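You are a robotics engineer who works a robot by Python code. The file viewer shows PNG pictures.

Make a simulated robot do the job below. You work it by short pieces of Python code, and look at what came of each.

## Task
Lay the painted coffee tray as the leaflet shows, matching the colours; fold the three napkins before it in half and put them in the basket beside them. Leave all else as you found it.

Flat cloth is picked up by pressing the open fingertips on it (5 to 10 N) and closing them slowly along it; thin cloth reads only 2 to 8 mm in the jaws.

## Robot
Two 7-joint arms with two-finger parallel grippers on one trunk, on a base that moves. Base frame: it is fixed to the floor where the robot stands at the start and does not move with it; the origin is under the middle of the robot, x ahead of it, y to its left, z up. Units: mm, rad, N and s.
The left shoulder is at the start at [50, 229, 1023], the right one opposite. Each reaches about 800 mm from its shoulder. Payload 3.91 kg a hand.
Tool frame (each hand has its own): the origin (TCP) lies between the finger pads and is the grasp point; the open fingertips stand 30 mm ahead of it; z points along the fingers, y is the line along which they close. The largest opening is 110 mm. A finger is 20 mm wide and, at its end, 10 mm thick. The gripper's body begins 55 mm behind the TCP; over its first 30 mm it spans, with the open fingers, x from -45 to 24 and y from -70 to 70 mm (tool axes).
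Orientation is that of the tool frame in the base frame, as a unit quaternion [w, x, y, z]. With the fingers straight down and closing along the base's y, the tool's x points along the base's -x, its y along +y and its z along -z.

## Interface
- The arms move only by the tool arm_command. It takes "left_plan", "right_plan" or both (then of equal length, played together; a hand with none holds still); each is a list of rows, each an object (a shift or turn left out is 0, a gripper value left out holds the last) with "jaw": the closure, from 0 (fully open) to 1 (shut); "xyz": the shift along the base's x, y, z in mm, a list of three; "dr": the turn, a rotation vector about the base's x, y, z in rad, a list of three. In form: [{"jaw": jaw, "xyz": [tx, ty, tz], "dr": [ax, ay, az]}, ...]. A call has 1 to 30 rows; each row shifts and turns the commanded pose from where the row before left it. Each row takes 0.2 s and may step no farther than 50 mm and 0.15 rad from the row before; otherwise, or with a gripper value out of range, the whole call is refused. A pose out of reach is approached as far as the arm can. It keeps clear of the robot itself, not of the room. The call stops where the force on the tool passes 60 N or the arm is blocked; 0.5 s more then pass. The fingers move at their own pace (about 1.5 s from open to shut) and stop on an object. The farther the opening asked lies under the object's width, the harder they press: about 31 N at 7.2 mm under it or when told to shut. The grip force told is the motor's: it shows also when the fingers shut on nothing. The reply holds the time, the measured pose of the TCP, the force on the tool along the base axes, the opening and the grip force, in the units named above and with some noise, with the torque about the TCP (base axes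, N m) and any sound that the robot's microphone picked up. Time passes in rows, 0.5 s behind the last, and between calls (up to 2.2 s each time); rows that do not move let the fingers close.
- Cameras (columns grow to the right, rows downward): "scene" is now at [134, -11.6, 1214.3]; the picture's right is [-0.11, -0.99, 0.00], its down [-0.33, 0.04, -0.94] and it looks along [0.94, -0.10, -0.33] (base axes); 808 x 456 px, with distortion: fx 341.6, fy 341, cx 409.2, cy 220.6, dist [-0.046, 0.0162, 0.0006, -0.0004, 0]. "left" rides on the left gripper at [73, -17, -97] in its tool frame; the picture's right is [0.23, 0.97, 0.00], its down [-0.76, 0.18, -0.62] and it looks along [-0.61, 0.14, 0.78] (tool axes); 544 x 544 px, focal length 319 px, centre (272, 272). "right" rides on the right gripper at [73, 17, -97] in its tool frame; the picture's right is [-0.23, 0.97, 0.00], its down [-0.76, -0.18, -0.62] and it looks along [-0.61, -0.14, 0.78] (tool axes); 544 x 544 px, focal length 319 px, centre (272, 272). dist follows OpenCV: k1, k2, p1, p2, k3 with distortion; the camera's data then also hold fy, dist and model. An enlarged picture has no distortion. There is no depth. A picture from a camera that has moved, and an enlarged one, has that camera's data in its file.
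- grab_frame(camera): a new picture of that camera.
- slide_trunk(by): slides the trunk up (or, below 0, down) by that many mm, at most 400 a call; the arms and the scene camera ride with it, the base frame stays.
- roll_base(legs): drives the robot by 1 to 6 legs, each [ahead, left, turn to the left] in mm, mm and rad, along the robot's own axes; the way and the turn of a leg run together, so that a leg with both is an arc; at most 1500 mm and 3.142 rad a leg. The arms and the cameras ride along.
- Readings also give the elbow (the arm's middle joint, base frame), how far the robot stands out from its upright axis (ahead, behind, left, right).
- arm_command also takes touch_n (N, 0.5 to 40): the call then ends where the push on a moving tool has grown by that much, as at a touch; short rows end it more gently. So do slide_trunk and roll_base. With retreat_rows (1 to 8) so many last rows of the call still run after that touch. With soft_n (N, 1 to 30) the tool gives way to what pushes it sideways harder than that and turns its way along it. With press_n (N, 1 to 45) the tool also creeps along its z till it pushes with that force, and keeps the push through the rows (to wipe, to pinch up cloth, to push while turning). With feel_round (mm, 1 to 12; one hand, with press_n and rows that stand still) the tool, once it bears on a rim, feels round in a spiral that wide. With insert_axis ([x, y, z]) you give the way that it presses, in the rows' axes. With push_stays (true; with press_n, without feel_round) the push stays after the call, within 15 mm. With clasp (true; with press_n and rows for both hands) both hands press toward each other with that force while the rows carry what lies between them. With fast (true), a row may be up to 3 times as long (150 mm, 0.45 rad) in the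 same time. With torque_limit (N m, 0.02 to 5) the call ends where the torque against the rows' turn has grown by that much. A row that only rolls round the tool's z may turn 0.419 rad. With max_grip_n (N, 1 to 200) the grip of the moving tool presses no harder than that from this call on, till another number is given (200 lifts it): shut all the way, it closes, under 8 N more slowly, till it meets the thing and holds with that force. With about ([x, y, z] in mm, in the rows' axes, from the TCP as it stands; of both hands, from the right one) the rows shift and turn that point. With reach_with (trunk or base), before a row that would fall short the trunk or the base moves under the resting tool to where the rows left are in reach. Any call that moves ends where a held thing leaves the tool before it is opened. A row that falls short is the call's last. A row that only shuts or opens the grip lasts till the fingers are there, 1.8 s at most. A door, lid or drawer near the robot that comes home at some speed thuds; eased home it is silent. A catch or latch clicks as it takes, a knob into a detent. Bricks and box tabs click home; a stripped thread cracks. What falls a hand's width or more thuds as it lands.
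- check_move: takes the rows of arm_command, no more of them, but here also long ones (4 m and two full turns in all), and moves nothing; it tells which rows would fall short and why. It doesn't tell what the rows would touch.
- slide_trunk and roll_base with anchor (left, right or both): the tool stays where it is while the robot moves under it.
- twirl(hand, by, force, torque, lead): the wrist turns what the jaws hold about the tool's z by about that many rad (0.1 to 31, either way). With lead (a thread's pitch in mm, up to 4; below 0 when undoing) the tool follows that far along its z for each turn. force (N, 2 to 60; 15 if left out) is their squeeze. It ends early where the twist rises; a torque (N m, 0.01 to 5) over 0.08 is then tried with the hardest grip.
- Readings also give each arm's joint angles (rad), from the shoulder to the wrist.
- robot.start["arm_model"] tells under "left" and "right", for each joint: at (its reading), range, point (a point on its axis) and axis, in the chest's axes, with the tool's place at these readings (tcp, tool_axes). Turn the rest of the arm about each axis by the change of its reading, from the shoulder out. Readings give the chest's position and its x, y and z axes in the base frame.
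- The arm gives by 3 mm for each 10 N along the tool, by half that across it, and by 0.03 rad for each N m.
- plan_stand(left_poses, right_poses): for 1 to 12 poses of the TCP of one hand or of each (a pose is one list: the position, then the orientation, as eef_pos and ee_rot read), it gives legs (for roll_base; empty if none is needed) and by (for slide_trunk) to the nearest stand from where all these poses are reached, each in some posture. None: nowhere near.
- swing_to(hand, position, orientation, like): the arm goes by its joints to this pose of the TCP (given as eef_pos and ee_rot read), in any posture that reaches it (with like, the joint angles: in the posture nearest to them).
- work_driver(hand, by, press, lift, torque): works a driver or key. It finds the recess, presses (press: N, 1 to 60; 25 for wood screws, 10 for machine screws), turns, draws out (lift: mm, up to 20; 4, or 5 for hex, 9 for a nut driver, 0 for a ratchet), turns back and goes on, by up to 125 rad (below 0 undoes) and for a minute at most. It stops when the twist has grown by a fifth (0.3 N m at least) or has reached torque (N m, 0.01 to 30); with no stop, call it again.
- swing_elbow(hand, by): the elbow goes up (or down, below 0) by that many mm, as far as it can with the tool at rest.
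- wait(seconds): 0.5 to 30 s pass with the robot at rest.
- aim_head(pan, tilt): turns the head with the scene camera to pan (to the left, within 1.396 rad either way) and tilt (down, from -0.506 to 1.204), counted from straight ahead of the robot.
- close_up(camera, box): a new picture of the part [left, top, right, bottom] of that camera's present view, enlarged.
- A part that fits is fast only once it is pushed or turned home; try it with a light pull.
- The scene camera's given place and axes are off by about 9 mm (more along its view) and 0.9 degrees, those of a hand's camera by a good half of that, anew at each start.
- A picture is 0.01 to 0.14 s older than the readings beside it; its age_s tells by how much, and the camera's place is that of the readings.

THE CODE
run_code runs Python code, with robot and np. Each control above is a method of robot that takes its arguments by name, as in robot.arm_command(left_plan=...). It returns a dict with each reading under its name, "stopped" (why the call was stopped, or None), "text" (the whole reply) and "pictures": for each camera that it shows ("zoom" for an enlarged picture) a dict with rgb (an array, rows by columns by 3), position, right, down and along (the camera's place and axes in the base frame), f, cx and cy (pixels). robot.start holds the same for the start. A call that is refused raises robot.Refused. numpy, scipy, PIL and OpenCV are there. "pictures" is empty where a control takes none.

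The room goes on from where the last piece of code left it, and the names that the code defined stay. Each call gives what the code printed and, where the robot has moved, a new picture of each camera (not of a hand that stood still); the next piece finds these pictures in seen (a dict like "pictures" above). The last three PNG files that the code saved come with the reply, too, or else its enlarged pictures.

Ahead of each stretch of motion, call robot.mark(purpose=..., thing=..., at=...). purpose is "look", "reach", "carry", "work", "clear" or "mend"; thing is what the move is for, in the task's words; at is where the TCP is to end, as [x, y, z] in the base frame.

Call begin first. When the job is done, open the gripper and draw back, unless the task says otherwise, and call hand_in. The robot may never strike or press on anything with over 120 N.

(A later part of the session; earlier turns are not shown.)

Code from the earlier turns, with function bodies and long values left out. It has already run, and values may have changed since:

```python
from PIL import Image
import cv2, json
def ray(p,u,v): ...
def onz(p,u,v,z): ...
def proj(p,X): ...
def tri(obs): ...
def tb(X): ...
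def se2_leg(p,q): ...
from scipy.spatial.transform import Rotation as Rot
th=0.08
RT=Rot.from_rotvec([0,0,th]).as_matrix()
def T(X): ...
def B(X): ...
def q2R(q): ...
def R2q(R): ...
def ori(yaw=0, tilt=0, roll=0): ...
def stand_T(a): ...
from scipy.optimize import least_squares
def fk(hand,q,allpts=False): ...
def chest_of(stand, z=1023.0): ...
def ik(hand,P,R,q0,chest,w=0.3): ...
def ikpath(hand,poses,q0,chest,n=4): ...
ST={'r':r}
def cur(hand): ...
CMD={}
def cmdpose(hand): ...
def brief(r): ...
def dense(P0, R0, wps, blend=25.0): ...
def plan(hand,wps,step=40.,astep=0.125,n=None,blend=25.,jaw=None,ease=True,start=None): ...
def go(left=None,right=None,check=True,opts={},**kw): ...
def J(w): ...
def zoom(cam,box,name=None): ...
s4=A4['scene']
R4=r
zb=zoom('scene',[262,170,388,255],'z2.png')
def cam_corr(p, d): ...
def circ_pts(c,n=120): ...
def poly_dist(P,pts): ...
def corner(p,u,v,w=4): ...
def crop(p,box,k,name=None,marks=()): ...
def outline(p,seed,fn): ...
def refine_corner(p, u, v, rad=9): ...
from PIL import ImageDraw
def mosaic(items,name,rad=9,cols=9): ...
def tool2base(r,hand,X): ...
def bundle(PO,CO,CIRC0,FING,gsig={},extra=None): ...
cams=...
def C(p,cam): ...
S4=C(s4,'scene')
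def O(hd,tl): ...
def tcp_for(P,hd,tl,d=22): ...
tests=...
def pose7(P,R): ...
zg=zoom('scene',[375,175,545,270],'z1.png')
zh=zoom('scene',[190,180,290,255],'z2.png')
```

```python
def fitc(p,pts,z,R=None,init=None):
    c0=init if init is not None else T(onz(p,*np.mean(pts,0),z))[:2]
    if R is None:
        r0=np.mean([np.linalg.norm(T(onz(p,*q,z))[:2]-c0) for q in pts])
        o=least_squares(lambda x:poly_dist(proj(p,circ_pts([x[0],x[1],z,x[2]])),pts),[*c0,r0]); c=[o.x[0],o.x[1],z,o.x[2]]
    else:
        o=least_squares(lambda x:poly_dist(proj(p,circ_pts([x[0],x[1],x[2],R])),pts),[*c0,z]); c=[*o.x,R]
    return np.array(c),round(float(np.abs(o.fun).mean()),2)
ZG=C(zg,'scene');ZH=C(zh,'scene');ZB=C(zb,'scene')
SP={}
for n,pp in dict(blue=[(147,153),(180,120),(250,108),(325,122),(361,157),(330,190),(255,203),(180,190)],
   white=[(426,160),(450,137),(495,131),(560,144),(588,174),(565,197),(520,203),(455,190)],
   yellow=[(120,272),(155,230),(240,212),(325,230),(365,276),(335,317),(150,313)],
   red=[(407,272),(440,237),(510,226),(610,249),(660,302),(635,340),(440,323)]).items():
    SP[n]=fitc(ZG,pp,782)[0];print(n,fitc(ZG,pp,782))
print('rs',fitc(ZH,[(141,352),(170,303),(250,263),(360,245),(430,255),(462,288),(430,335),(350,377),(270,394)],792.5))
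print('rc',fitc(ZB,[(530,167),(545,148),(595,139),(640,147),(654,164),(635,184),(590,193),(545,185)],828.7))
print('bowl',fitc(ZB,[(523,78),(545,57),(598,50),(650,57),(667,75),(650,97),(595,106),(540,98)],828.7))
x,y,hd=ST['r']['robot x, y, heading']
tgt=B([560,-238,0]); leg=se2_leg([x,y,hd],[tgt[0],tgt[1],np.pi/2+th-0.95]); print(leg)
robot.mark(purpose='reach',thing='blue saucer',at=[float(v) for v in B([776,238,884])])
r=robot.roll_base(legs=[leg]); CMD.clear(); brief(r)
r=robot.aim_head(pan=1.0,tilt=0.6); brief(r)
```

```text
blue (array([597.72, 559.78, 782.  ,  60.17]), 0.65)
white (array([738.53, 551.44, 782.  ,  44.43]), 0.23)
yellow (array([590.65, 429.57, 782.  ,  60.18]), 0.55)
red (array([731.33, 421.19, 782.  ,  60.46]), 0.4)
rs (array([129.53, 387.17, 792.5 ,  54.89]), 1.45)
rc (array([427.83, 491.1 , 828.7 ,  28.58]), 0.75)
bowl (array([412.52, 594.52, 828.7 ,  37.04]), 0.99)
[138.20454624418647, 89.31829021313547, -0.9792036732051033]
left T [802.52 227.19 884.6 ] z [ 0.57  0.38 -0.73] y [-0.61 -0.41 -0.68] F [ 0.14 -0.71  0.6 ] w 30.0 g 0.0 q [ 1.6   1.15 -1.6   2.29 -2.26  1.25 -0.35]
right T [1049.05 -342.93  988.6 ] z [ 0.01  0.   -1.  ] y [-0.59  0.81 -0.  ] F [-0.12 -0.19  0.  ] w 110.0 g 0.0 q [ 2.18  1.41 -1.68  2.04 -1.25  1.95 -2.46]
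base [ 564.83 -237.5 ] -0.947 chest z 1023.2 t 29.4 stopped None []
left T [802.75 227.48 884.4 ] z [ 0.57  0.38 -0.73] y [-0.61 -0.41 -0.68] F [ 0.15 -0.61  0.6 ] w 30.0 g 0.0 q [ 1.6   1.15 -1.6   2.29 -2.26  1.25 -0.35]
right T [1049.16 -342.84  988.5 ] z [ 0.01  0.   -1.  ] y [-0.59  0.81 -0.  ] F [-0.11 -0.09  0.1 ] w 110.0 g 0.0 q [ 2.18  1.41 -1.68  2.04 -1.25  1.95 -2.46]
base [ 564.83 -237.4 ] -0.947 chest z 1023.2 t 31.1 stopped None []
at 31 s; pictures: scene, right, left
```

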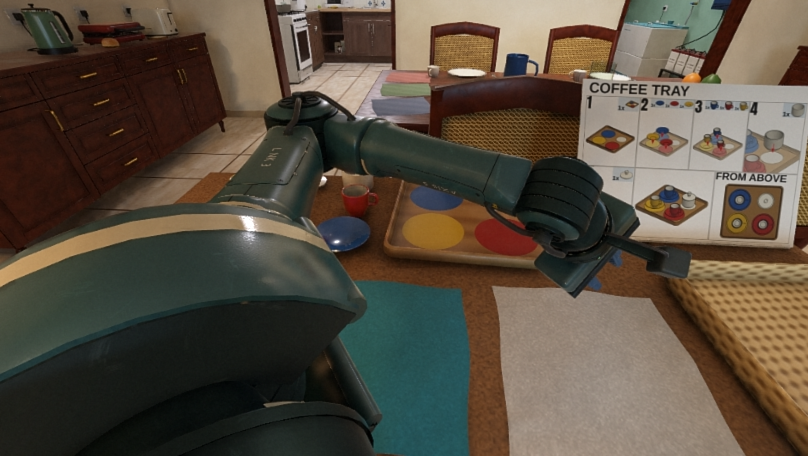

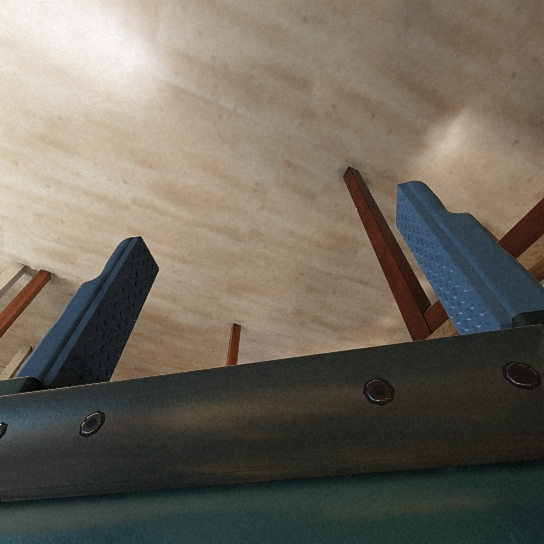

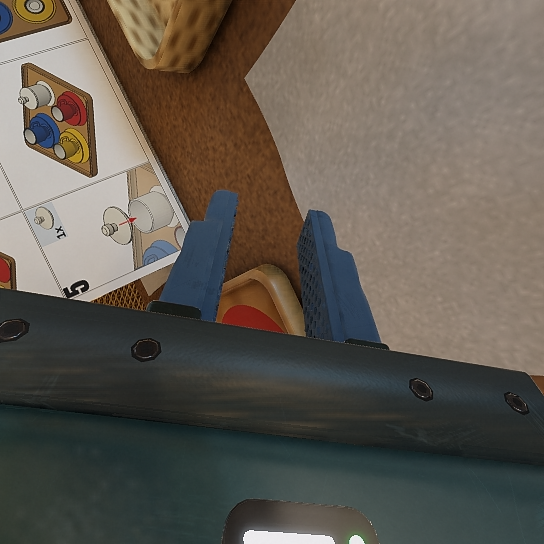

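```python
A5=dict(seen);R5=r
def hand_pts(hand,w=110):
    sy=-17 if hand=='left' else 17
    P=[[x,sg*y,z] for x in (-10,10) for sg in (-1,1) for y,z in ((w/2,30),(w/2+10,30),(w/2+15,14))]
    P+=[[x,y,z] for x in (-45,24) for y in (-70,70) for z in (-55,-110)]
    P+=[[73+a,sy+b,-97+c] for a in (-25,25) for b in (-25,25) for c in (-25,15)]
    return np.array(P,float)
def lowest(hand,wps,w=110):
    P0,R0=cmdpose(hand); D=dense(P0,R0,wps); H=hand_pts(hand,w)
    out=[]
    for p,R,s_ in D[::8]+[D[-1]]:
        X=T(p+H@R.T); out.append(X[np.argmin(X[:,2])].round(0).tolist())
    return out
def fwd(hd): return np.array([-np.sin(np.radians(hd)),np.cos(np.radians(hd)),0])
hd,tl=20,25
G=tcp_for([418.3,393.7,791.5],hd,tl,d=21)
print(T(G))
pre=B(T(G)-fwd(hd)*30+[0,0,50])
W=[(B([600,330,915]),Rot.from_matrix(np.stack([cur('left')[1],O(hd,tl)])).mean().as_matrix()),(pre,O(hd,tl))]
print(lowest('left',W))
go(left=W,check='only',blend=90)
```

```text
[421.34 385.36 810.53]
[[786.0, 204.0, 818.0], [746.0, 230.0, 822.0], [720.0, 241.0, 828.0], [695.0, 256.0, 835.0], [670.0, 273.0, 843.0], [647.0, 291.0, 851.0], [635.0, 301.0, 854.0], [623.0, 308.0, 854.0], [605.0, 318.0, 850.0], [583.0, 331.0, 845.0], [558.0, 346.0, 841.0], [530.0, 362.0, 836.0], [500.0, 379.0, 831.0], [379.0, 342.0, 829.0]]
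24 every row is in reach
at 31 s; pictures: scene
```

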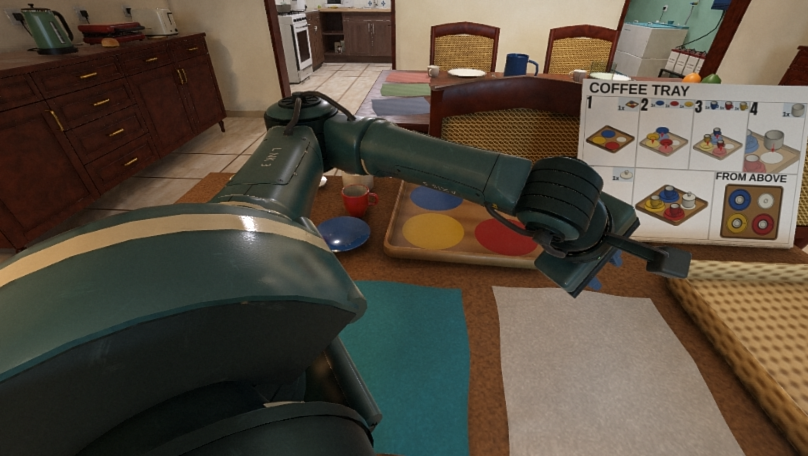

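```python
robot.mark(purpose='reach',thing='blue saucer',at=[float(v) for v in G])
r=go(left=W,blend=90,jaw=0.0)
zi=zoom('left',[100,60,440,400],'z1.png')
```

```text
left T [431.6  356.85 860.5 ] z [-0.14  0.4  -0.91] y [0.94 0.34 0.  ] F [-0.32 -0.18  0.2 ] w 110.0 g 0.0 q [ 1.66  2.05 -1.58  2.23 -2.    1.6   1.44]
right T [1049.17 -342.74  988.6 ] z [ 0.01  0.   -1.  ] y [-0.59  0.81 -0.  ] F [-0.12 -0.19  0.  ] w 110.0 g 0.1 q [ 2.17  1.41 -1.68  2.04 -1.25  1.96 -2.46]
base [ 564.83 -237.4 ] -0.947 chest z 1020.8 t 36.4 stopped None ["left joints allow a turn about the tool's z of: [4.538, -1.571]"]
at 36 s; pictures: scene, left, z1.png
```

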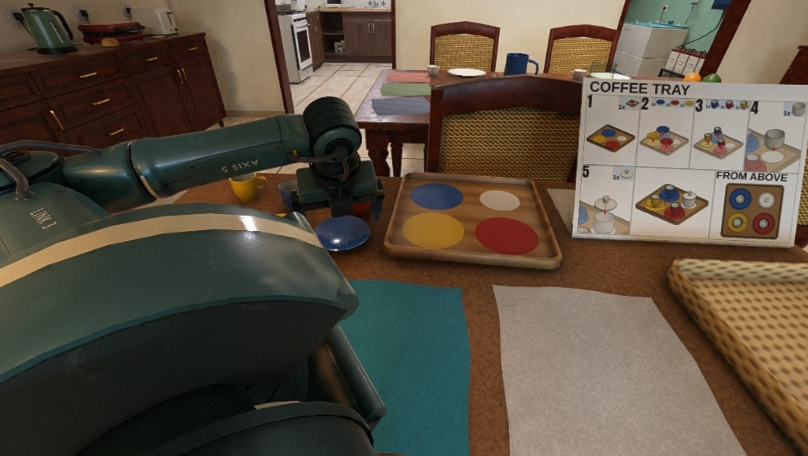

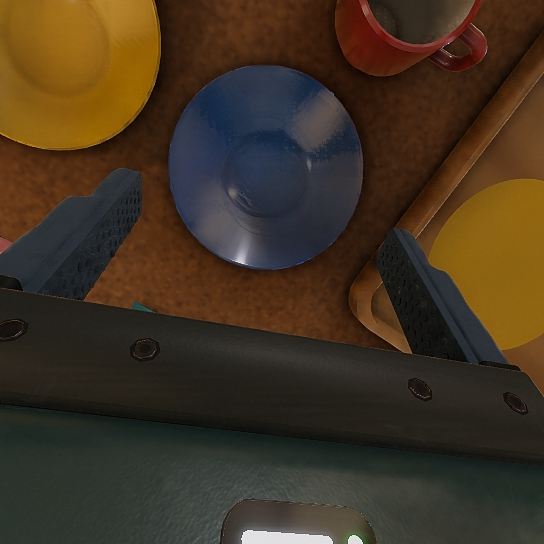

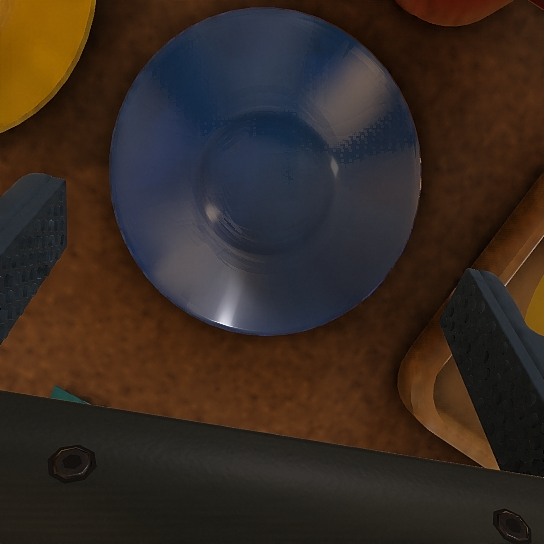

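```python
from scipy.ndimage import map_coordinates
def edge_pts(p,c,win=8,n=72,arc=None,mask=None):
    lab=cv2.GaussianBlur(cv2.cvtColor(p['rgb'],cv2.COLOR_RGB2LAB).astype(np.float32),(0,0),0.9)
    lab[...,0]*=0.6
    P=proj(p,circ_pts(c,n)); P2=proj(p,circ_pts([c[0],c[1],c[2],c[3]+1],n)); out=[]
    H,Wd=lab.shape[:2]; tg=np.roll(P,-1,0)-np.roll(P,1,0)
    for i,(a,b,t_) in enumerate(zip(P,P2,tg)):
        nn=np.array([t_[1],-t_[0]]);nn/=np.linalg.norm(nn)
        if nn@(b-a)<0: nn=-nn
        ts=np.arange(-win,win+.01,.25); X=a+ts[:,None]*nn
        if X.min()<2 or X[:,0].max()>Wd-3 or X[:,1].max()>H-3: continue
        if mask is not None and not mask(a): continue
        v=np.stack([map_coordinates(lab[...,k],[X[:,1]-.5,X[:,0]-.5],order=1) for k in range(3)],1)
        gr=np.linalg.norm(v[4:]-v[:-4],axis=1); k=np.argmax(gr)
        if gr[k]>2.0: out.append(X[k+2])
    return np.array(out)
def autofit(p,c,free='R',wins=(14,6,3),name=None,mask=None):
    c=np.array(c,float)
    for w in wins:
        E=edge_pts(p,c,w,mask=mask)
        idx={'R':[0,1,3],'z':[0,1,2],'':[0,1]}[free]
        def mk(x): cc=c.copy();cc[idx]=x;return cc
        o=least_squares(lambda x:poly_dist(proj(p,circ_pts(mk(x),180)),E),c[idx],loss='cauchy',f_scale=.7); c=mk(o.x)
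    if name:
        im=Image.fromarray(p['rgb']).resize((p['rgb'].shape[1]*2,p['rgb'].shape[0]*2),Image.BICUBIC);d=ImageDraw.Draw(im)
        for q in proj(p,circ_pts(c,90))*2: d.ellipse([q[0]-1,q[1]-1,q[0]+1,q[1]+1],fill=(0,255,0))
        im.save(name)
    return c,round(float(np.median(np.abs(o.fun))),2),len(E)
def in_tool(r,hand,XT): return (B(XT)-np.array(r[hand+'_eef_pos']))@q2R(r[hand+'_ee_rot'])
A6=dict(seen);R6=r
ZI=C(zi,'left');L6=C(A6['left'],'left')
print(fitc(ZI,[(109,170),(150,62),(265,7),(385,60),(421,175),(375,290),(265,335),(150,285)],792.5))
c,_,_=f_=autofit(ZI,[418,394,792.5,54.3],name='z1.png');print(f_)
print(autofit(ZI,[c[0],c[1],792.5,54.0],free='z'))
print('yellow',autofit(L6,[292,392,792.5,54.3]))
print('tool',in_tool(r,'left',c[:3]))
print('fingers',proj(ZI,tool2base(r,'left',[[10,-55.6,30],[-10,-55.6,30],[10,55.6,30],[-10,55.6,30]])))
print('tray outer',[T(onz(L6,u,v,795)) for u,v in [(352,290),(400,218),(480,112),(540,35)]])
```

```text
(array([417.87, 389.35, 792.5 ,  54.91]), 1.44)
(array([417.68, 389.11, 792.5 ,  54.67]), 0.24, 72)
(array([417.59, 388.92, 794.79,  54.  ]), 0.23, 72)
yellow (array([290.48, 387.87, 792.5 ,  55.1 ]), 0.23, 27)
tool [ 3.07 -2.03 76.45]
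fingers [[ 68.73 181.05]
 [ 69.94 248.87]
 [468.8  268.57]
 [439.2  323.13]]
tray outer [array([497.57, 358.99, 795.  ]), array([496.55, 410.21, 795.  ]), array([499.82, 481.25, 795.  ]), array([502.88, 528.67, 795.  ])]
at 36 s; pictures: z1.png
```

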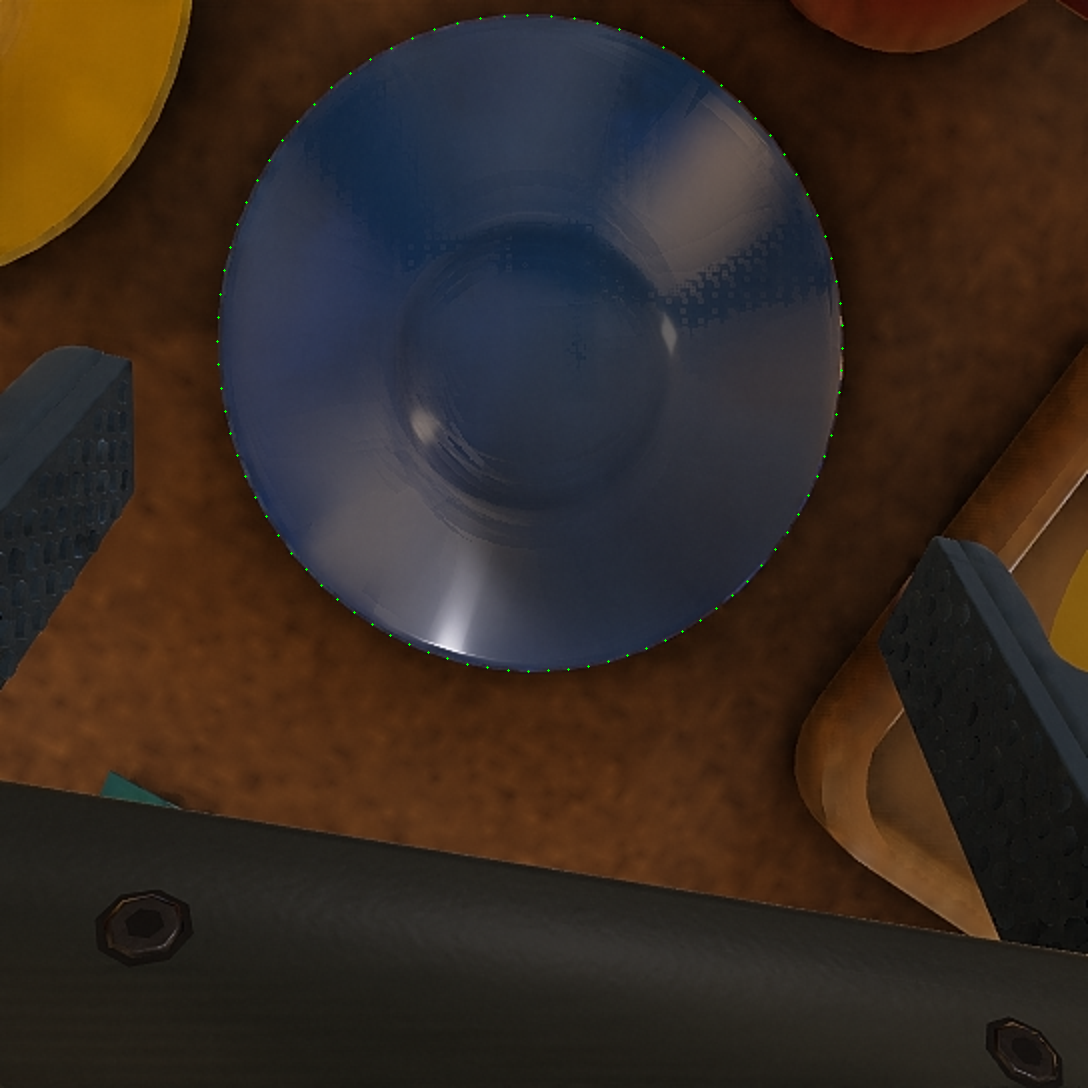

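```python
hd,tl=14,25
cb=np.array([417.7,389.0,792.5])
G=tcp_for(cb,hd,tl,d=21)
pre=B(T(G)-fwd(hd)*22+[0,0,20])
r=go(left=[(pre,O(hd,tl))],step=14)
A7=dict(r['pictures']);R7=r
zi=zoom('left',[90,40,450,400],'z2.png');ZI7=C(zi,'left')
f_=autofit(ZI7,[417.7,389,792.5,54.6],name='z1.png');print(f_);c=f_[0]
print(autofit(ZI7,[c[0],c[1],792.5,54.0],free='z'))
print('tool',in_tool(r,'left',c[:3]))
```

```text
left T [424.93 358.79 831.5 ] z [-0.1   0.41 -0.91] y [0.97 0.24 0.  ] F [-0.31 -0.08 -0.1 ] w 110.0 g 0.1 q [ 1.62  2.1  -1.67  2.23 -2.05  1.45  1.35]
right T [1049.16 -342.84  988.5 ] z [ 0.01  0.   -1.  ] y [-0.59  0.81 -0.  ] F [-0.02 -0.2   0.  ] w 110.0 g 0.1 q [ 2.17  1.41 -1.68  2.04 -1.25  1.96 -2.46]
base [ 564.83 -237.4 ] -0.947 chest z 1020.8 t 37.5 stopped None ["left joints allow a turn about the tool's z of: [4.538, -1.745]"]
(array([417.82, 389.27, 792.5 ,  54.81]), 0.25, 72)
(array([417.64, 389.09, 794.82,  54.  ]), 0.25, 72)
tool [11.97  0.52 48.55]
at 38 s; pictures: scene, left, z2.png, z1.png
```

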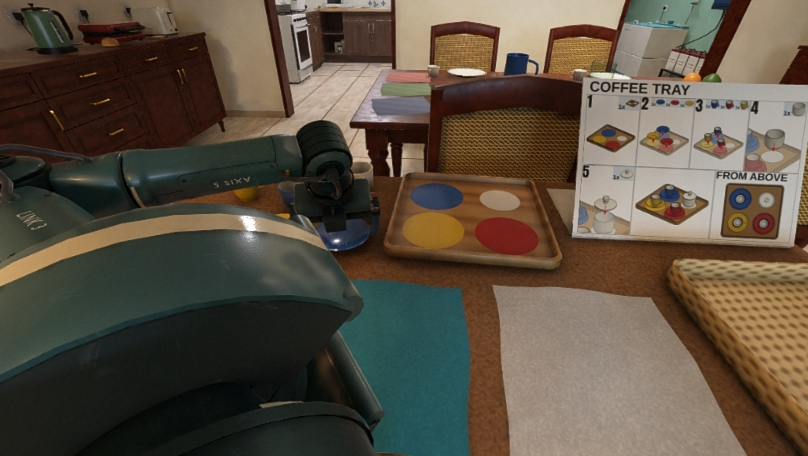

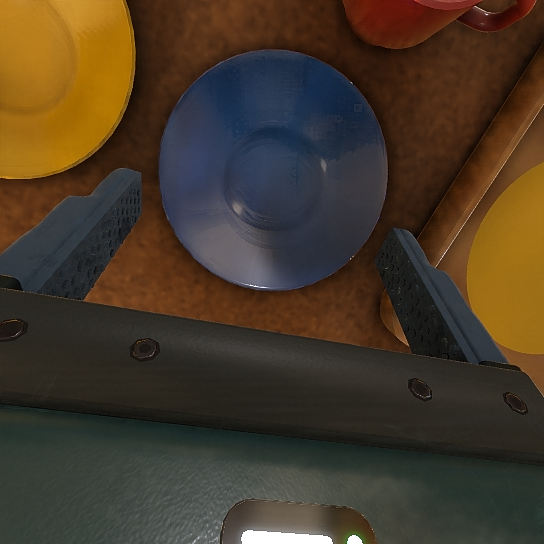

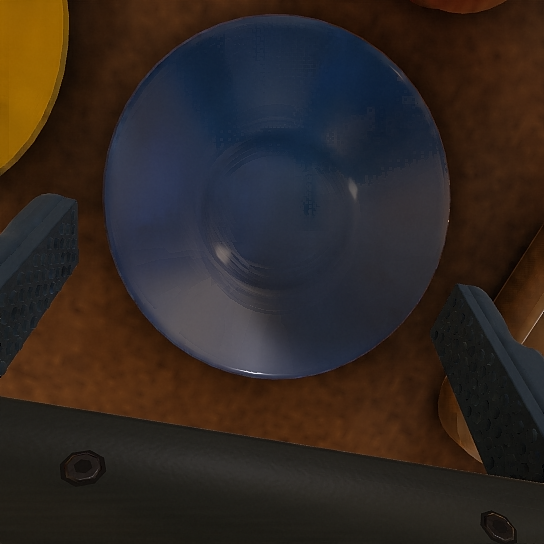

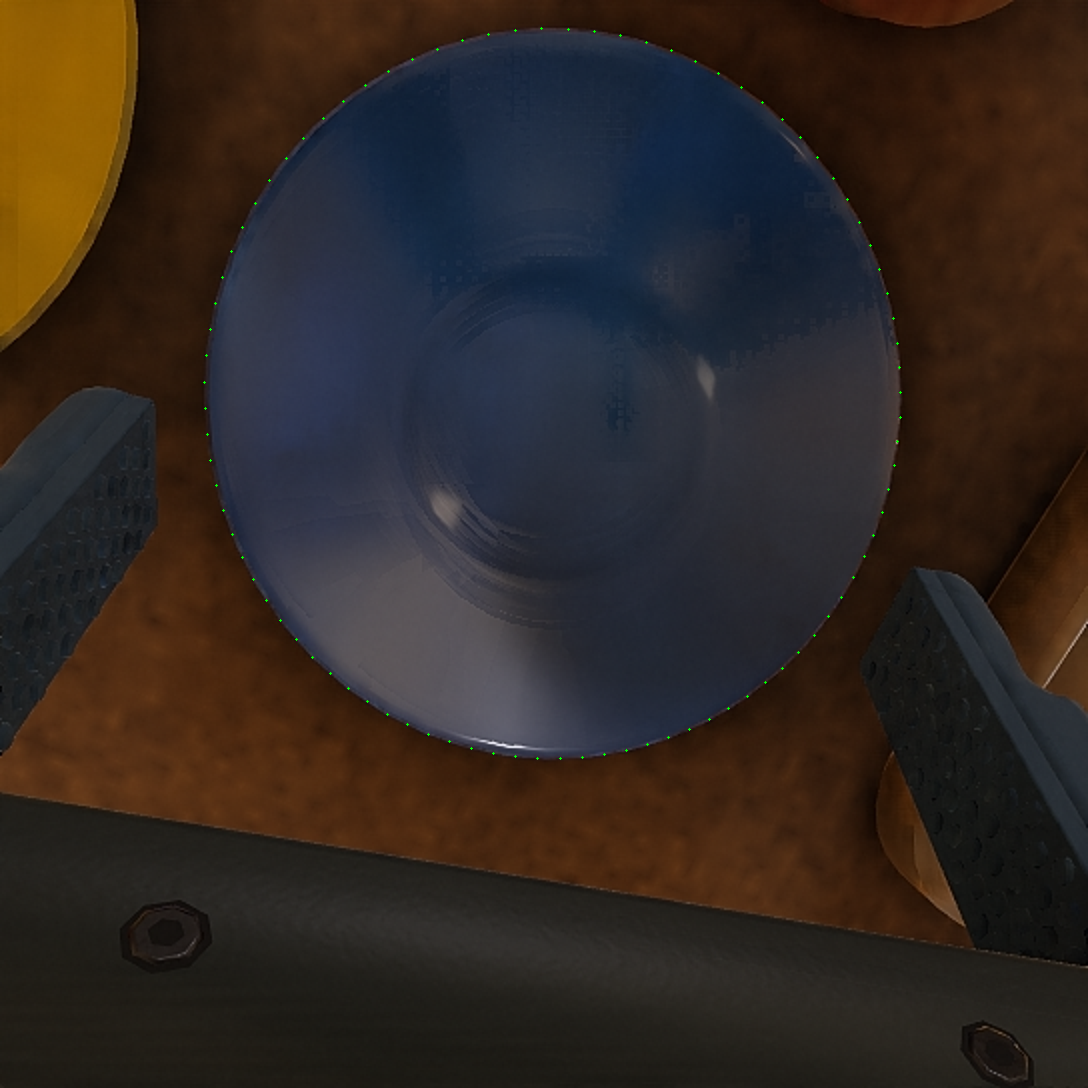

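```python
cb=np.array([417.64,389.09,794.8])
CMD.pop('left',None)
G=tcp_for(cb,hd,tl,d=21)
Pc,Rc=cur('left'); print('cmd offset', (Pc-pre)@RT)
CMD['left']=(pre,O(hd,tl))
off=Pc-pre; off[2]=0
r=go(left=[(B(T(G)-fwd(hd)*18)-off*.5,O(hd,tl)),(G-off*.5,O(hd,tl))],step=6,blend=5,opts=dict(touch_n=6))
zi=zoom('left',[90,40,450,400]);Z_=C(zi,'left')
f_=autofit(Z_,[*cb,54.0],free='z',name='z1.png');print(f_);c=f_[0]
print('tool',in_tool(r,'left',c[:3]))
```

```text
cmd offset [-0.24 -0.25 -0.03]
left T [419.76 380.67 813.8 ] z [-0.11  0.41 -0.91] y [ 0.97  0.25 -0.  ] F [0.11 0.09 0.  ] w 110.0 g 0.0 q [ 1.65  2.07 -1.75  2.13 -2.08  1.38  1.32]
right T [1049.16 -342.84  988.5 ] z [ 0.01  0.   -1.  ] y [-0.59  0.81 -0.  ] F [-0.12 -0.19 -0.1 ] w 110.0 g 0.0 q [ 2.17  1.41 -1.68  2.05 -1.25  1.95 -2.46]
base [ 564.83 -237.4 ] -0.947 chest z 1023.3 t 39.6 stopped None ["left joints allow a turn about the tool's z of: [4.538, -1.745]"]
(array([417.6 , 389.14, 794.94,  54.  ]), 0.26, 60)
tool [-0.03  0.02 20.79]
at 40 s; pictures: scene, left, z1.png
```

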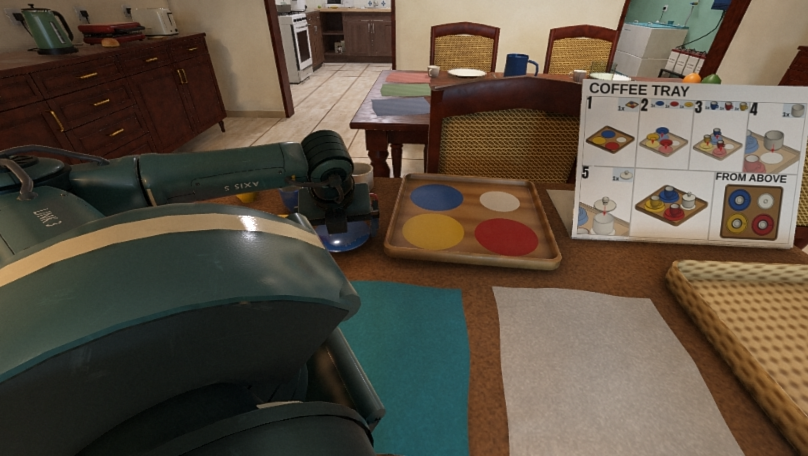

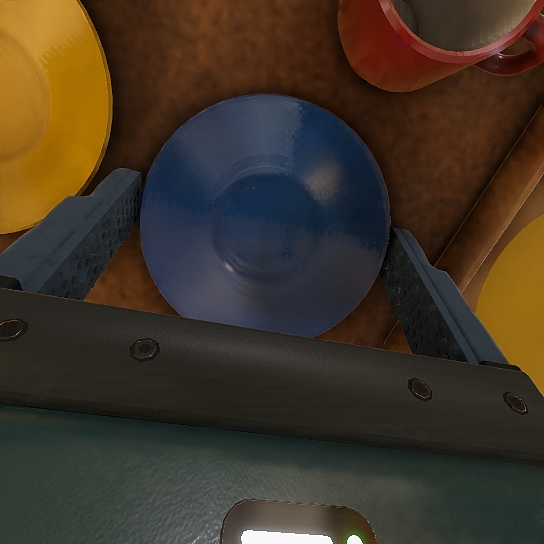

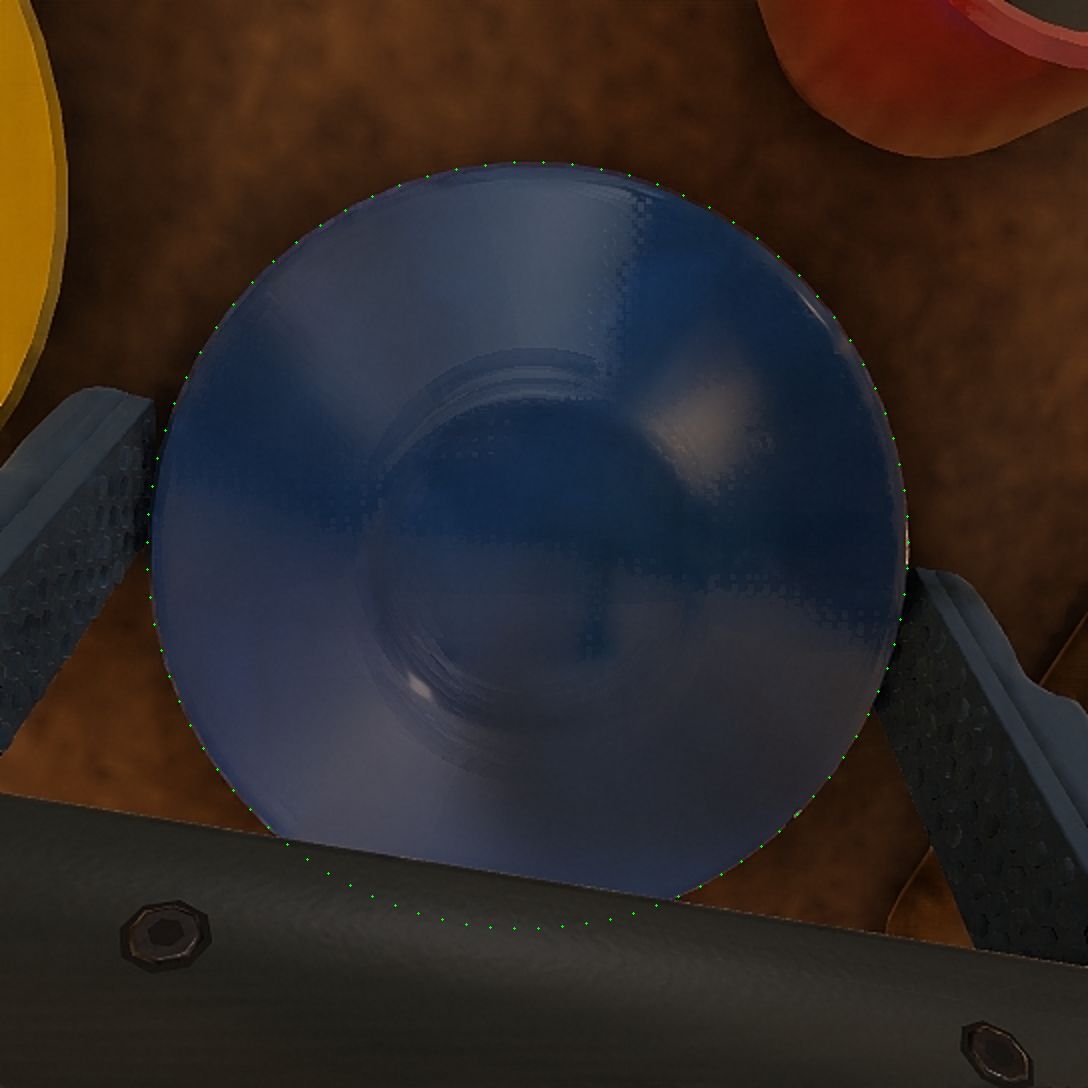

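```python
def grip(hand,w,n=None):
    kw={} if n is None else {'max_grip_n':n}
    r=robot.arm_command(**{hand+'_plan':[{'jaw':J(w)}]},**kw); brief(r); return r
r=grip('left',0,14)
assert r['left_grip_width']>98
spot=np.array([597.3,555.5,800.])
h2=-35
Gp=tcp_for(spot,h2,25,d=21)
hov=B(T(Gp)-fwd(h2)*45+[0,0,38])
robot.mark(purpose='carry',thing='blue saucer',at=[float(v) for v in Gp])
W=[(B(T(G)+[0,-3,62]),O(hd,25)),(B([525,410,880]),O(-12,25)),(hov,O(h2,25))]
r=go(left=W,step=30,blend=35)
```

```text
left T [419.86 380.66 813.7 ] z [-0.11  0.41 -0.91] y [ 0.97  0.25 -0.  ] F [0.32 0.18 0.  ] w 104.8 g 11.6 q [ 1.65  2.07 -1.75  2.13 -2.08  1.38  1.32]
right T [1049.17 -342.74  988.5 ] z [ 0.01  0.   -1.  ] y [-0.59  0.81 -0.  ] F [-0.22 -0.18 -0.2 ] w 110.0 g 0.1 q [ 2.17  1.41 -1.68  2.05 -1.25  1.95 -2.46]
base [ 564.83 -237.4 ] -0.947 chest z 1023.3 t 40.6 stopped None ['left_mean force: [0.19, 0.09, -0.01]', 'right_mean force: [-0.15, -0.13, -0.18]', "left joints allow a turn about the tool's z of: [4.538, -1.745]"]
left T [565.67 511.33 857.2 ] z [ 0.24  0.34 -0.91] y [ 0.82 -0.57  0.  ] F [-0.05 -0.6  -0.8 ] w 104.5 g 14.8 q [ 1.58  1.57 -1.57  1.51 -1.69  1.17  0.29]
right T [1049.16 -342.84  988.5 ] z [ 0.01  0.   -1.  ] y [-0.59  0.81 -0.  ] F [-0.22 -0.18 -0.2 ] w 110.0 g 0.0 q [ 2.17  1.41 -1.68  2.05 -1.25  1.95 -2.46]
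base [ 564.83 -237.4 ] -0.947 chest z 1023.1 t 43.3 stopped None ["left joints allow a turn about the tool's z of: [3.316, -2.618]"]
at 43 s; pictures: scene, left
```

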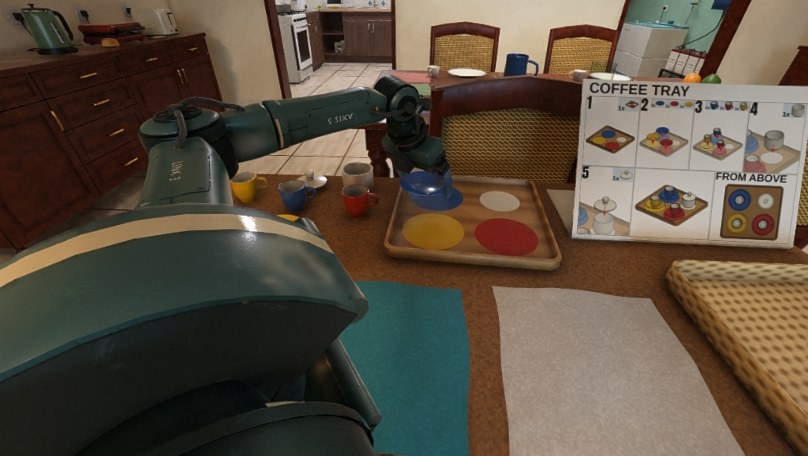

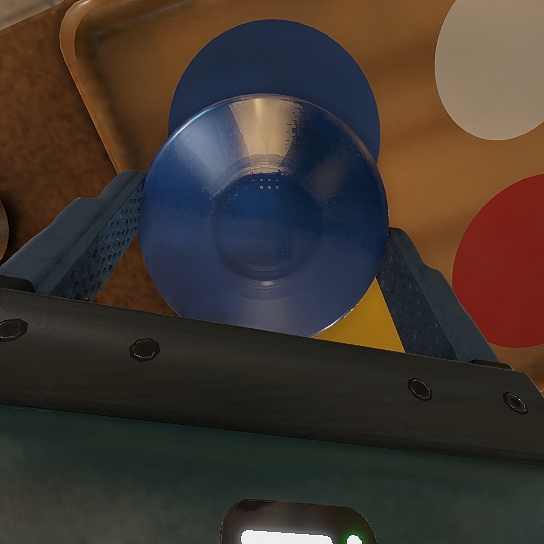

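```python
A8=dict(seen);R8=r;L8=C(A8['left'],'left')
bp=[(170,125),(180,85),(215,38),(272,19),(330,35),(368,78),(380,130)]
print('blue spot',fitc(L8,bp,784),fitc(L8,bp,784,R=60))
f_=autofit(L8,[597,556,784,60.],free='z',mask=lambda a:a[1]<125,name='z1.png');print(f_); bspot=f_[0]
f_=autofit(L8,[738,547,784,44.5],free='z');print('white',f_)
f_=autofit(L8,[731,417,784,60.],free='z',mask=lambda a:a[1]<335);print('red',f_)
def held(r,p,tool,R,free='z',**k):
    c0=T(tool2base(r,'left',tool)[0]); f_=autofit(p,[*c0,R],free=free,**k); return in_tool(r,'left',f_[0][:3]),f_
print(held(r,L8,[0,0,21],54.,wins=(6,3),mask=lambda a:a[1]<310))
```

```text
blue spot (array([596.71, 555.59, 784.  ,  59.27]), 0.49) (array([597.09, 555.79, 781.66,  60.  ]), 0.49)
(array([595.69, 555.  , 783.47,  60.  ]), 0.23, 32)
white (array([737.24, 548.02, 781.72,  44.5 ]), 0.06, 32)
red (array([737.64, 414.17, 771.95,  60.  ]), 0.47, 29)
(array([-0.57, -0.94, 21.01]), (array([569.66, 518.68, 837.9 ,  54.  ]), 0.31, 53))
at 43 s; pictures: z1.png
```

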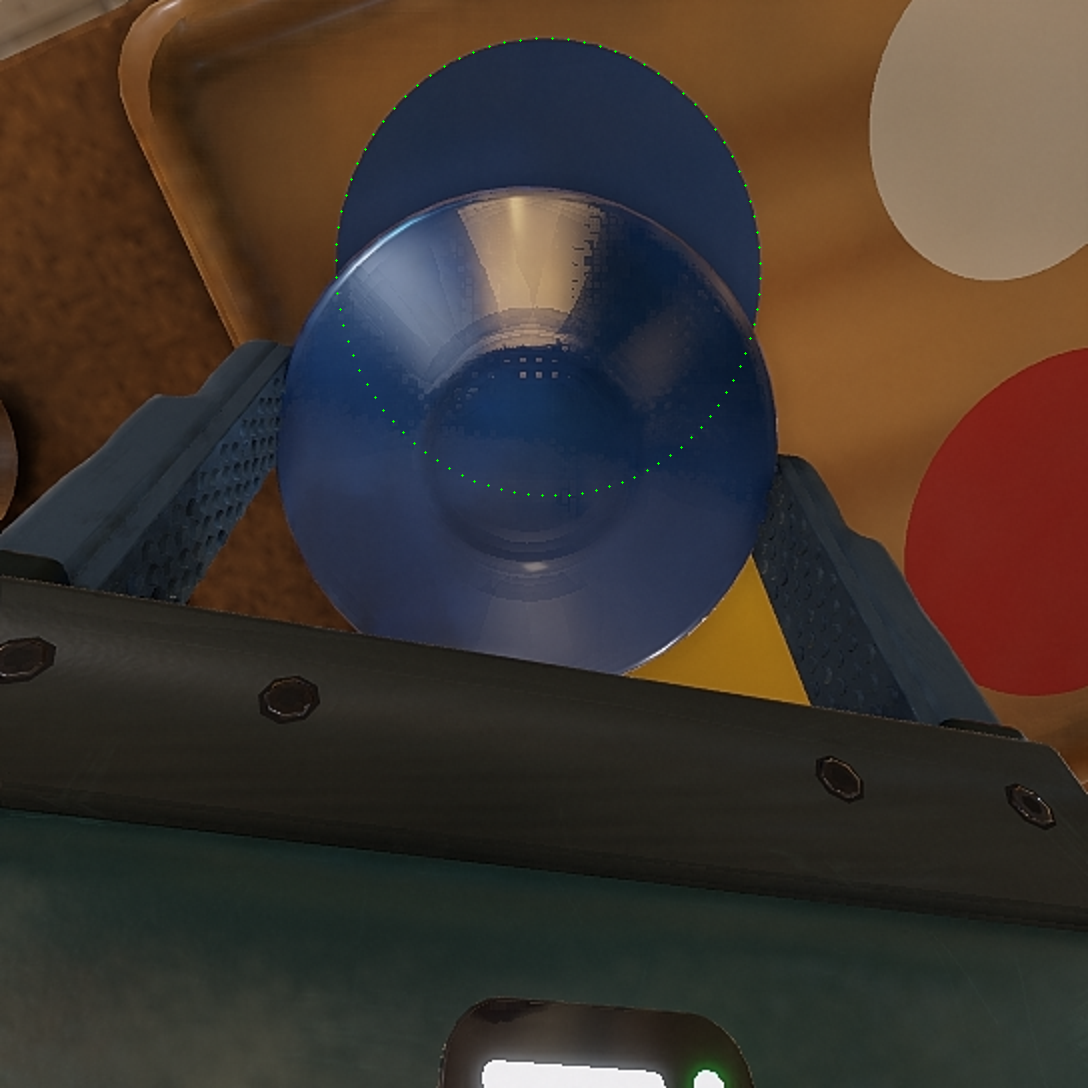

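```python
def tcp_hold(PT,R,tool): return B(PT)-R@np.array(tool,float)
def set_down(PT,R,tool,above=9,below=5,touch=3.,step=20):
    g=tcp_hold(PT,R,tool)
    go(left=[(g+[0,0,above],R)],step=step)
    n=int(np.ceil((above+below)/2.5))
    rows=[{'xyz':[0,0,-(above+below)/n]} for i in range(n)]
    r=robot.arm_command(left_plan=rows,touch_n=touch); CMD.pop('left',None); brief(r); return r
R_=O(h2,25)
r=set_down([596,555.3,799],R_,[-0.6,-0.9,21])
```

```text
left T [591.52 548.38 827.  ] z [ 0.24  0.35 -0.91] y [ 0.82 -0.57  0.  ] F [-0.19  0.12 -0.6 ] w 104.5 g 14.9 q [ 1.52  1.42 -1.59  1.28 -1.65  1.08  0.23]
right T [1049.17 -342.64  988.5 ] z [ 0.01  0.   -1.  ] y [-0.59  0.81 -0.  ] F [-0.12 -0.19 -0.3 ] w 110.0 g 0.2 q [ 2.17  1.41 -1.68  2.05 -1.25  1.95 -2.46]
base [ 564.83 -237.4 ] -0.947 chest z 1023.1 t 44.6 stopped None ["left joints allow a turn about the tool's z of: [3.142, -2.618]"]
left T [591.31 548.3  820.7 ] z [ 0.24  0.35 -0.91] y [ 0.82 -0.57  0.  ] F [ 0.28 -0.22  0.5 ] w 104.5 g 15.1 q [ 1.5   1.42 -1.59  1.28 -1.65  1.06  0.23]
right T [1049.15 -342.94  988.4 ] z [ 0.01  0.   -1.  ] y [-0.59  0.81 -0.  ] F [-0.21 -0.08 -0.2 ] w 110.0 g 0.0 q [ 2.17  1.41 -1.68  2.05 -1.25  1.95 -2.46]
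base [ 564.83 -237.4 ] -0.947 chest z 1023.0 t 46.2 stopped stopped in row 6 (left hand): the force on the tool changed by as much as was asked; the commanded pose now lies on the row's line, as far along as the tool got ["left joints allow a turn about the tool's z of: [3.142, -2.618]", "stopped in row 6 (left hand): the force on the tool changed by as much as was asked; the commanded pose now lies on the row's line, as far along as the tool got"]
at 46 s; pictures: scene, left
```

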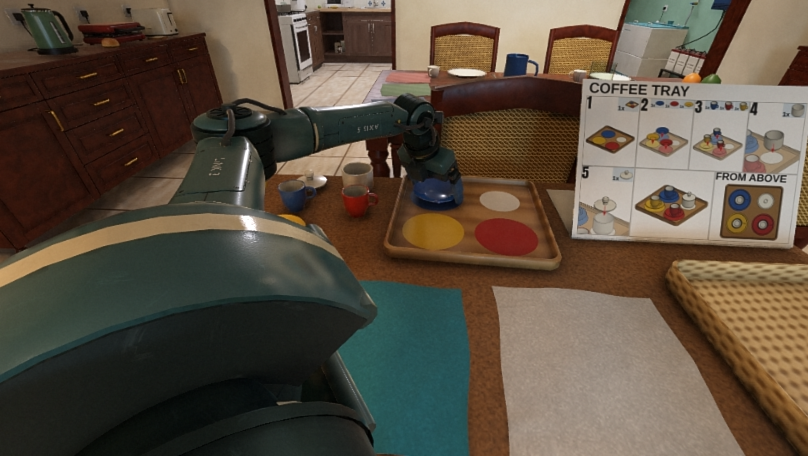

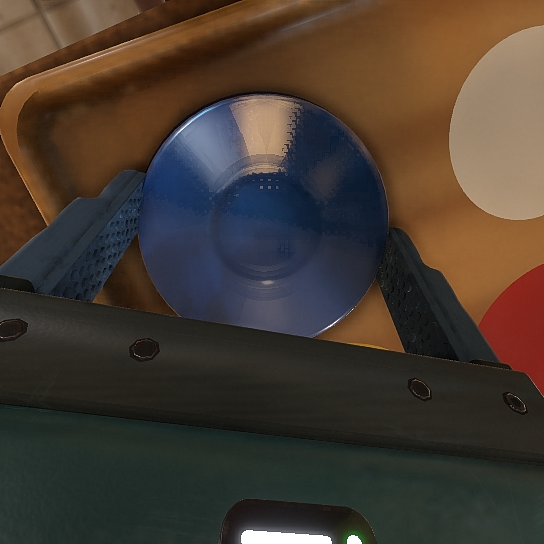

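```python
def here(): return T(cur('left')[0])
robot.mark(purpose='clear',thing='blue saucer',at=[float(v) for v in B(here()+[0,0,65]-fwd(h2)*30)])
r=grip('left',110)
hd,tl=25,22
cr=np.array([129,382.5,794.8]); TOOL=[-0.2,-0.5,21]
G=tcp_hold(cr,O(hd,tl),TOOL)
pre=B(T(G)-fwd(hd)*22+[0,0,24])
p0=here()
go(left=[(B(p0-fwd(h2)*14+[0,0,22]),O(h2,25))],step=12)
robot.mark(purpose='reach',thing='red saucer',at=[float(v) for v in G])
W=[(B([540,470,900]),O(-28,25)),(B([250,365,885]),O(12,tl)),(pre,O(hd,tl))]
print(lowest('left',W))
r=go(left=W,blend=60)
```

```text
left T [591.21 548.31 820.6 ] z [ 0.24  0.35 -0.91] y [ 0.82 -0.57  0.  ] F [ 0.18 -0.22  0.3 ] w 110.0 g 0.0 q [ 1.5   1.42 -1.59  1.28 -1.65  1.06  0.23]
right T [1049.17 -342.74  988.5 ] z [ 0.01  0.   -1.  ] y [-0.59  0.81 -0.  ] F [-0.21 -0.08 -0.2 ] w 110.0 g 0.1 q [ 2.17  1.41 -1.68  2.05 -1.25  1.95 -2.46]
base [ 564.83 -237.4 ] -0.947 chest z 1023.1 t 46.8 stopped None ['left_mean force: [0.23, -0.15, 0.39]', 'right_mean force: [-0.22, -0.06, -0.18]', "left joints allow a turn about the tool's z of: [3.142, -2.618]"]
left T [582.83 536.44 843.1 ] z [ 0.24  0.34 -0.91] y [ 0.82 -0.58  0.  ] F [ 0.09 -0.11  0.1 ] w 110.0 g 0.1 q [ 1.54  1.47 -1.56  1.36 -1.67  1.12  0.24]
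right T [1049.06 -342.83  988.5 ] z [ 0.01  0.   -1.  ] y [-0.59  0.81 -0.  ] F [-0.21 -0.08 -0.1 ] w 110.0 g 0.1 q [ 2.17  1.41 -1.68  2.05 -1.25  1.95 -2.46]
base [ 564.83 -237.4 ] -0.947 chest z 1023.1 t 47.9 stopped None ["left joints allow a turn about the tool's z of: [3.142, -2.618]"]
[[540.0, 571.0, 811.0], [533.0, 560.0, 820.0], [526.0, 549.0, 829.0], [519.0, 538.0, 838.0], [511.0, 527.0, 846.0], [504.0, 516.0, 855.0], [492.0, 503.0, 864.0], [467.0, 497.0, 867.0], [426.0, 476.0, 866.0], [373.0, 450.0, 863.0], [322.0, 424.0, 860.0], [271.0, 398.0, 858.0], [221.0, 372.0, 855.0], [205.0, 359.0, 853.0], [187.0, 354.0, 849.0], [169.0, 350.0, 842.0], [152.0, 347.0, 834.0], [135.0, 343.0, 827.0], [119.0, 340.0, 819.0], [102.0, 336.0, 811.0], [91.0, 334.0, 807.0]]
left T [142.76 355.43 838.5 ] z [-0.16  0.34 -0.93] y [ 0.91  0.42 -0.  ] F [-0.21 -0.08  0.2 ] w 110.0 g 0.0 q [ 1.67  2.53 -1.58  1.71 -1.85  1.31  0.57]
right T [1049.17 -342.74  988.5 ] z [ 0.01  0.   -1.  ] y [-0.59  0.81 -0.  ] F [-0.01 -0.1  -0.2 ] w 110.0 g 0.1 q [ 2.14  1.41 -1.65  2.05 -1.26  1.95 -2.46]
base [ 564.83 -237.4 ] -0.947 chest z 1023.4 t 52.0 stopped None ["left joints allow a turn about the tool's z of: [3.491, -2.967]"]
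at 52 s; pictures: scene, left
```

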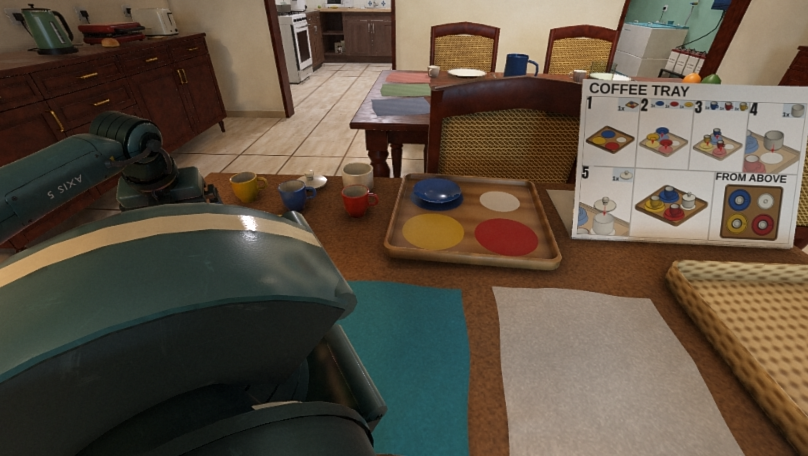

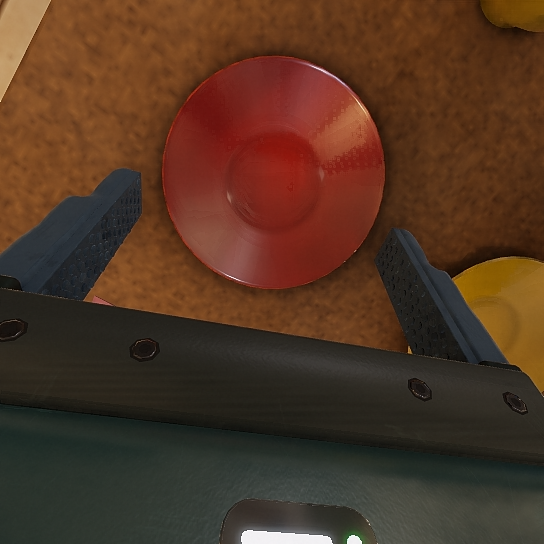

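```python
def measure(c0,free='z',name=None,**k):
    z=C(zoom('left',[70,30,470,430]),'left')
    f_=autofit(z,c0,free=free,name=name,**k); print('fit',f_,'tool',in_tool(ST['r'],'left',f_[0][:3])); return f_
def body_mask(z):
    pass
def slide_in(c,hd,tl):
    R_=O(hd,tl); G=tcp_hold(c,R_,TOOL)
    Pc=cur('left')[0]; off=(Pc-cmdpose('left')[0])*.5; off[2]=0
    r=go(left=[(B(T(G)-fwd(hd)*18)-off,R_),(G-off,R_)],step=6,blend=5,opts=dict(touch_n=6))
    return r,G
f_=measure([*cr,54.]); assert f_[1]<0.5
r,G=slide_in(f_[0][:3],hd,tl)
f_=measure(f_[0],wins=(8,3))
```

```text
fit (array([131.8 , 381.14, 795.24,  54.  ]), 0.25, 72) tool [ 9.65  0.97 50.58]
left T [134.81 373.92 814.8 ] z [-0.16  0.34 -0.93] y [ 0.91  0.42 -0.  ] F [ 0.28 -0.22 -0.2 ] w 110.0 g 0.0 q [ 1.72  2.48 -1.65  1.61 -1.89  1.26  0.55]
right T [1049.07 -342.73  988.5 ] z [ 0.01  0.   -1.  ] y [-0.59  0.81 -0.  ] F [-0.11 -0.09 -0.1 ] w 110.0 g 0.1 q [ 2.14  1.41 -1.65  2.05 -1.26  1.95 -2.46]
base [ 564.83 -237.4 ] -0.947 chest z 1023.3 t 54.8 stopped None ["left joints allow a turn about the tool's z of: [3.491, -2.967]"]
fit (array([131.84, 381.1 , 795.33,  54.  ]), 0.37, 61) tool [-0.08  0.36 20.96]
at 55 s; pictures: scene, left, 080_zoom.png, 083_zoom.png
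```

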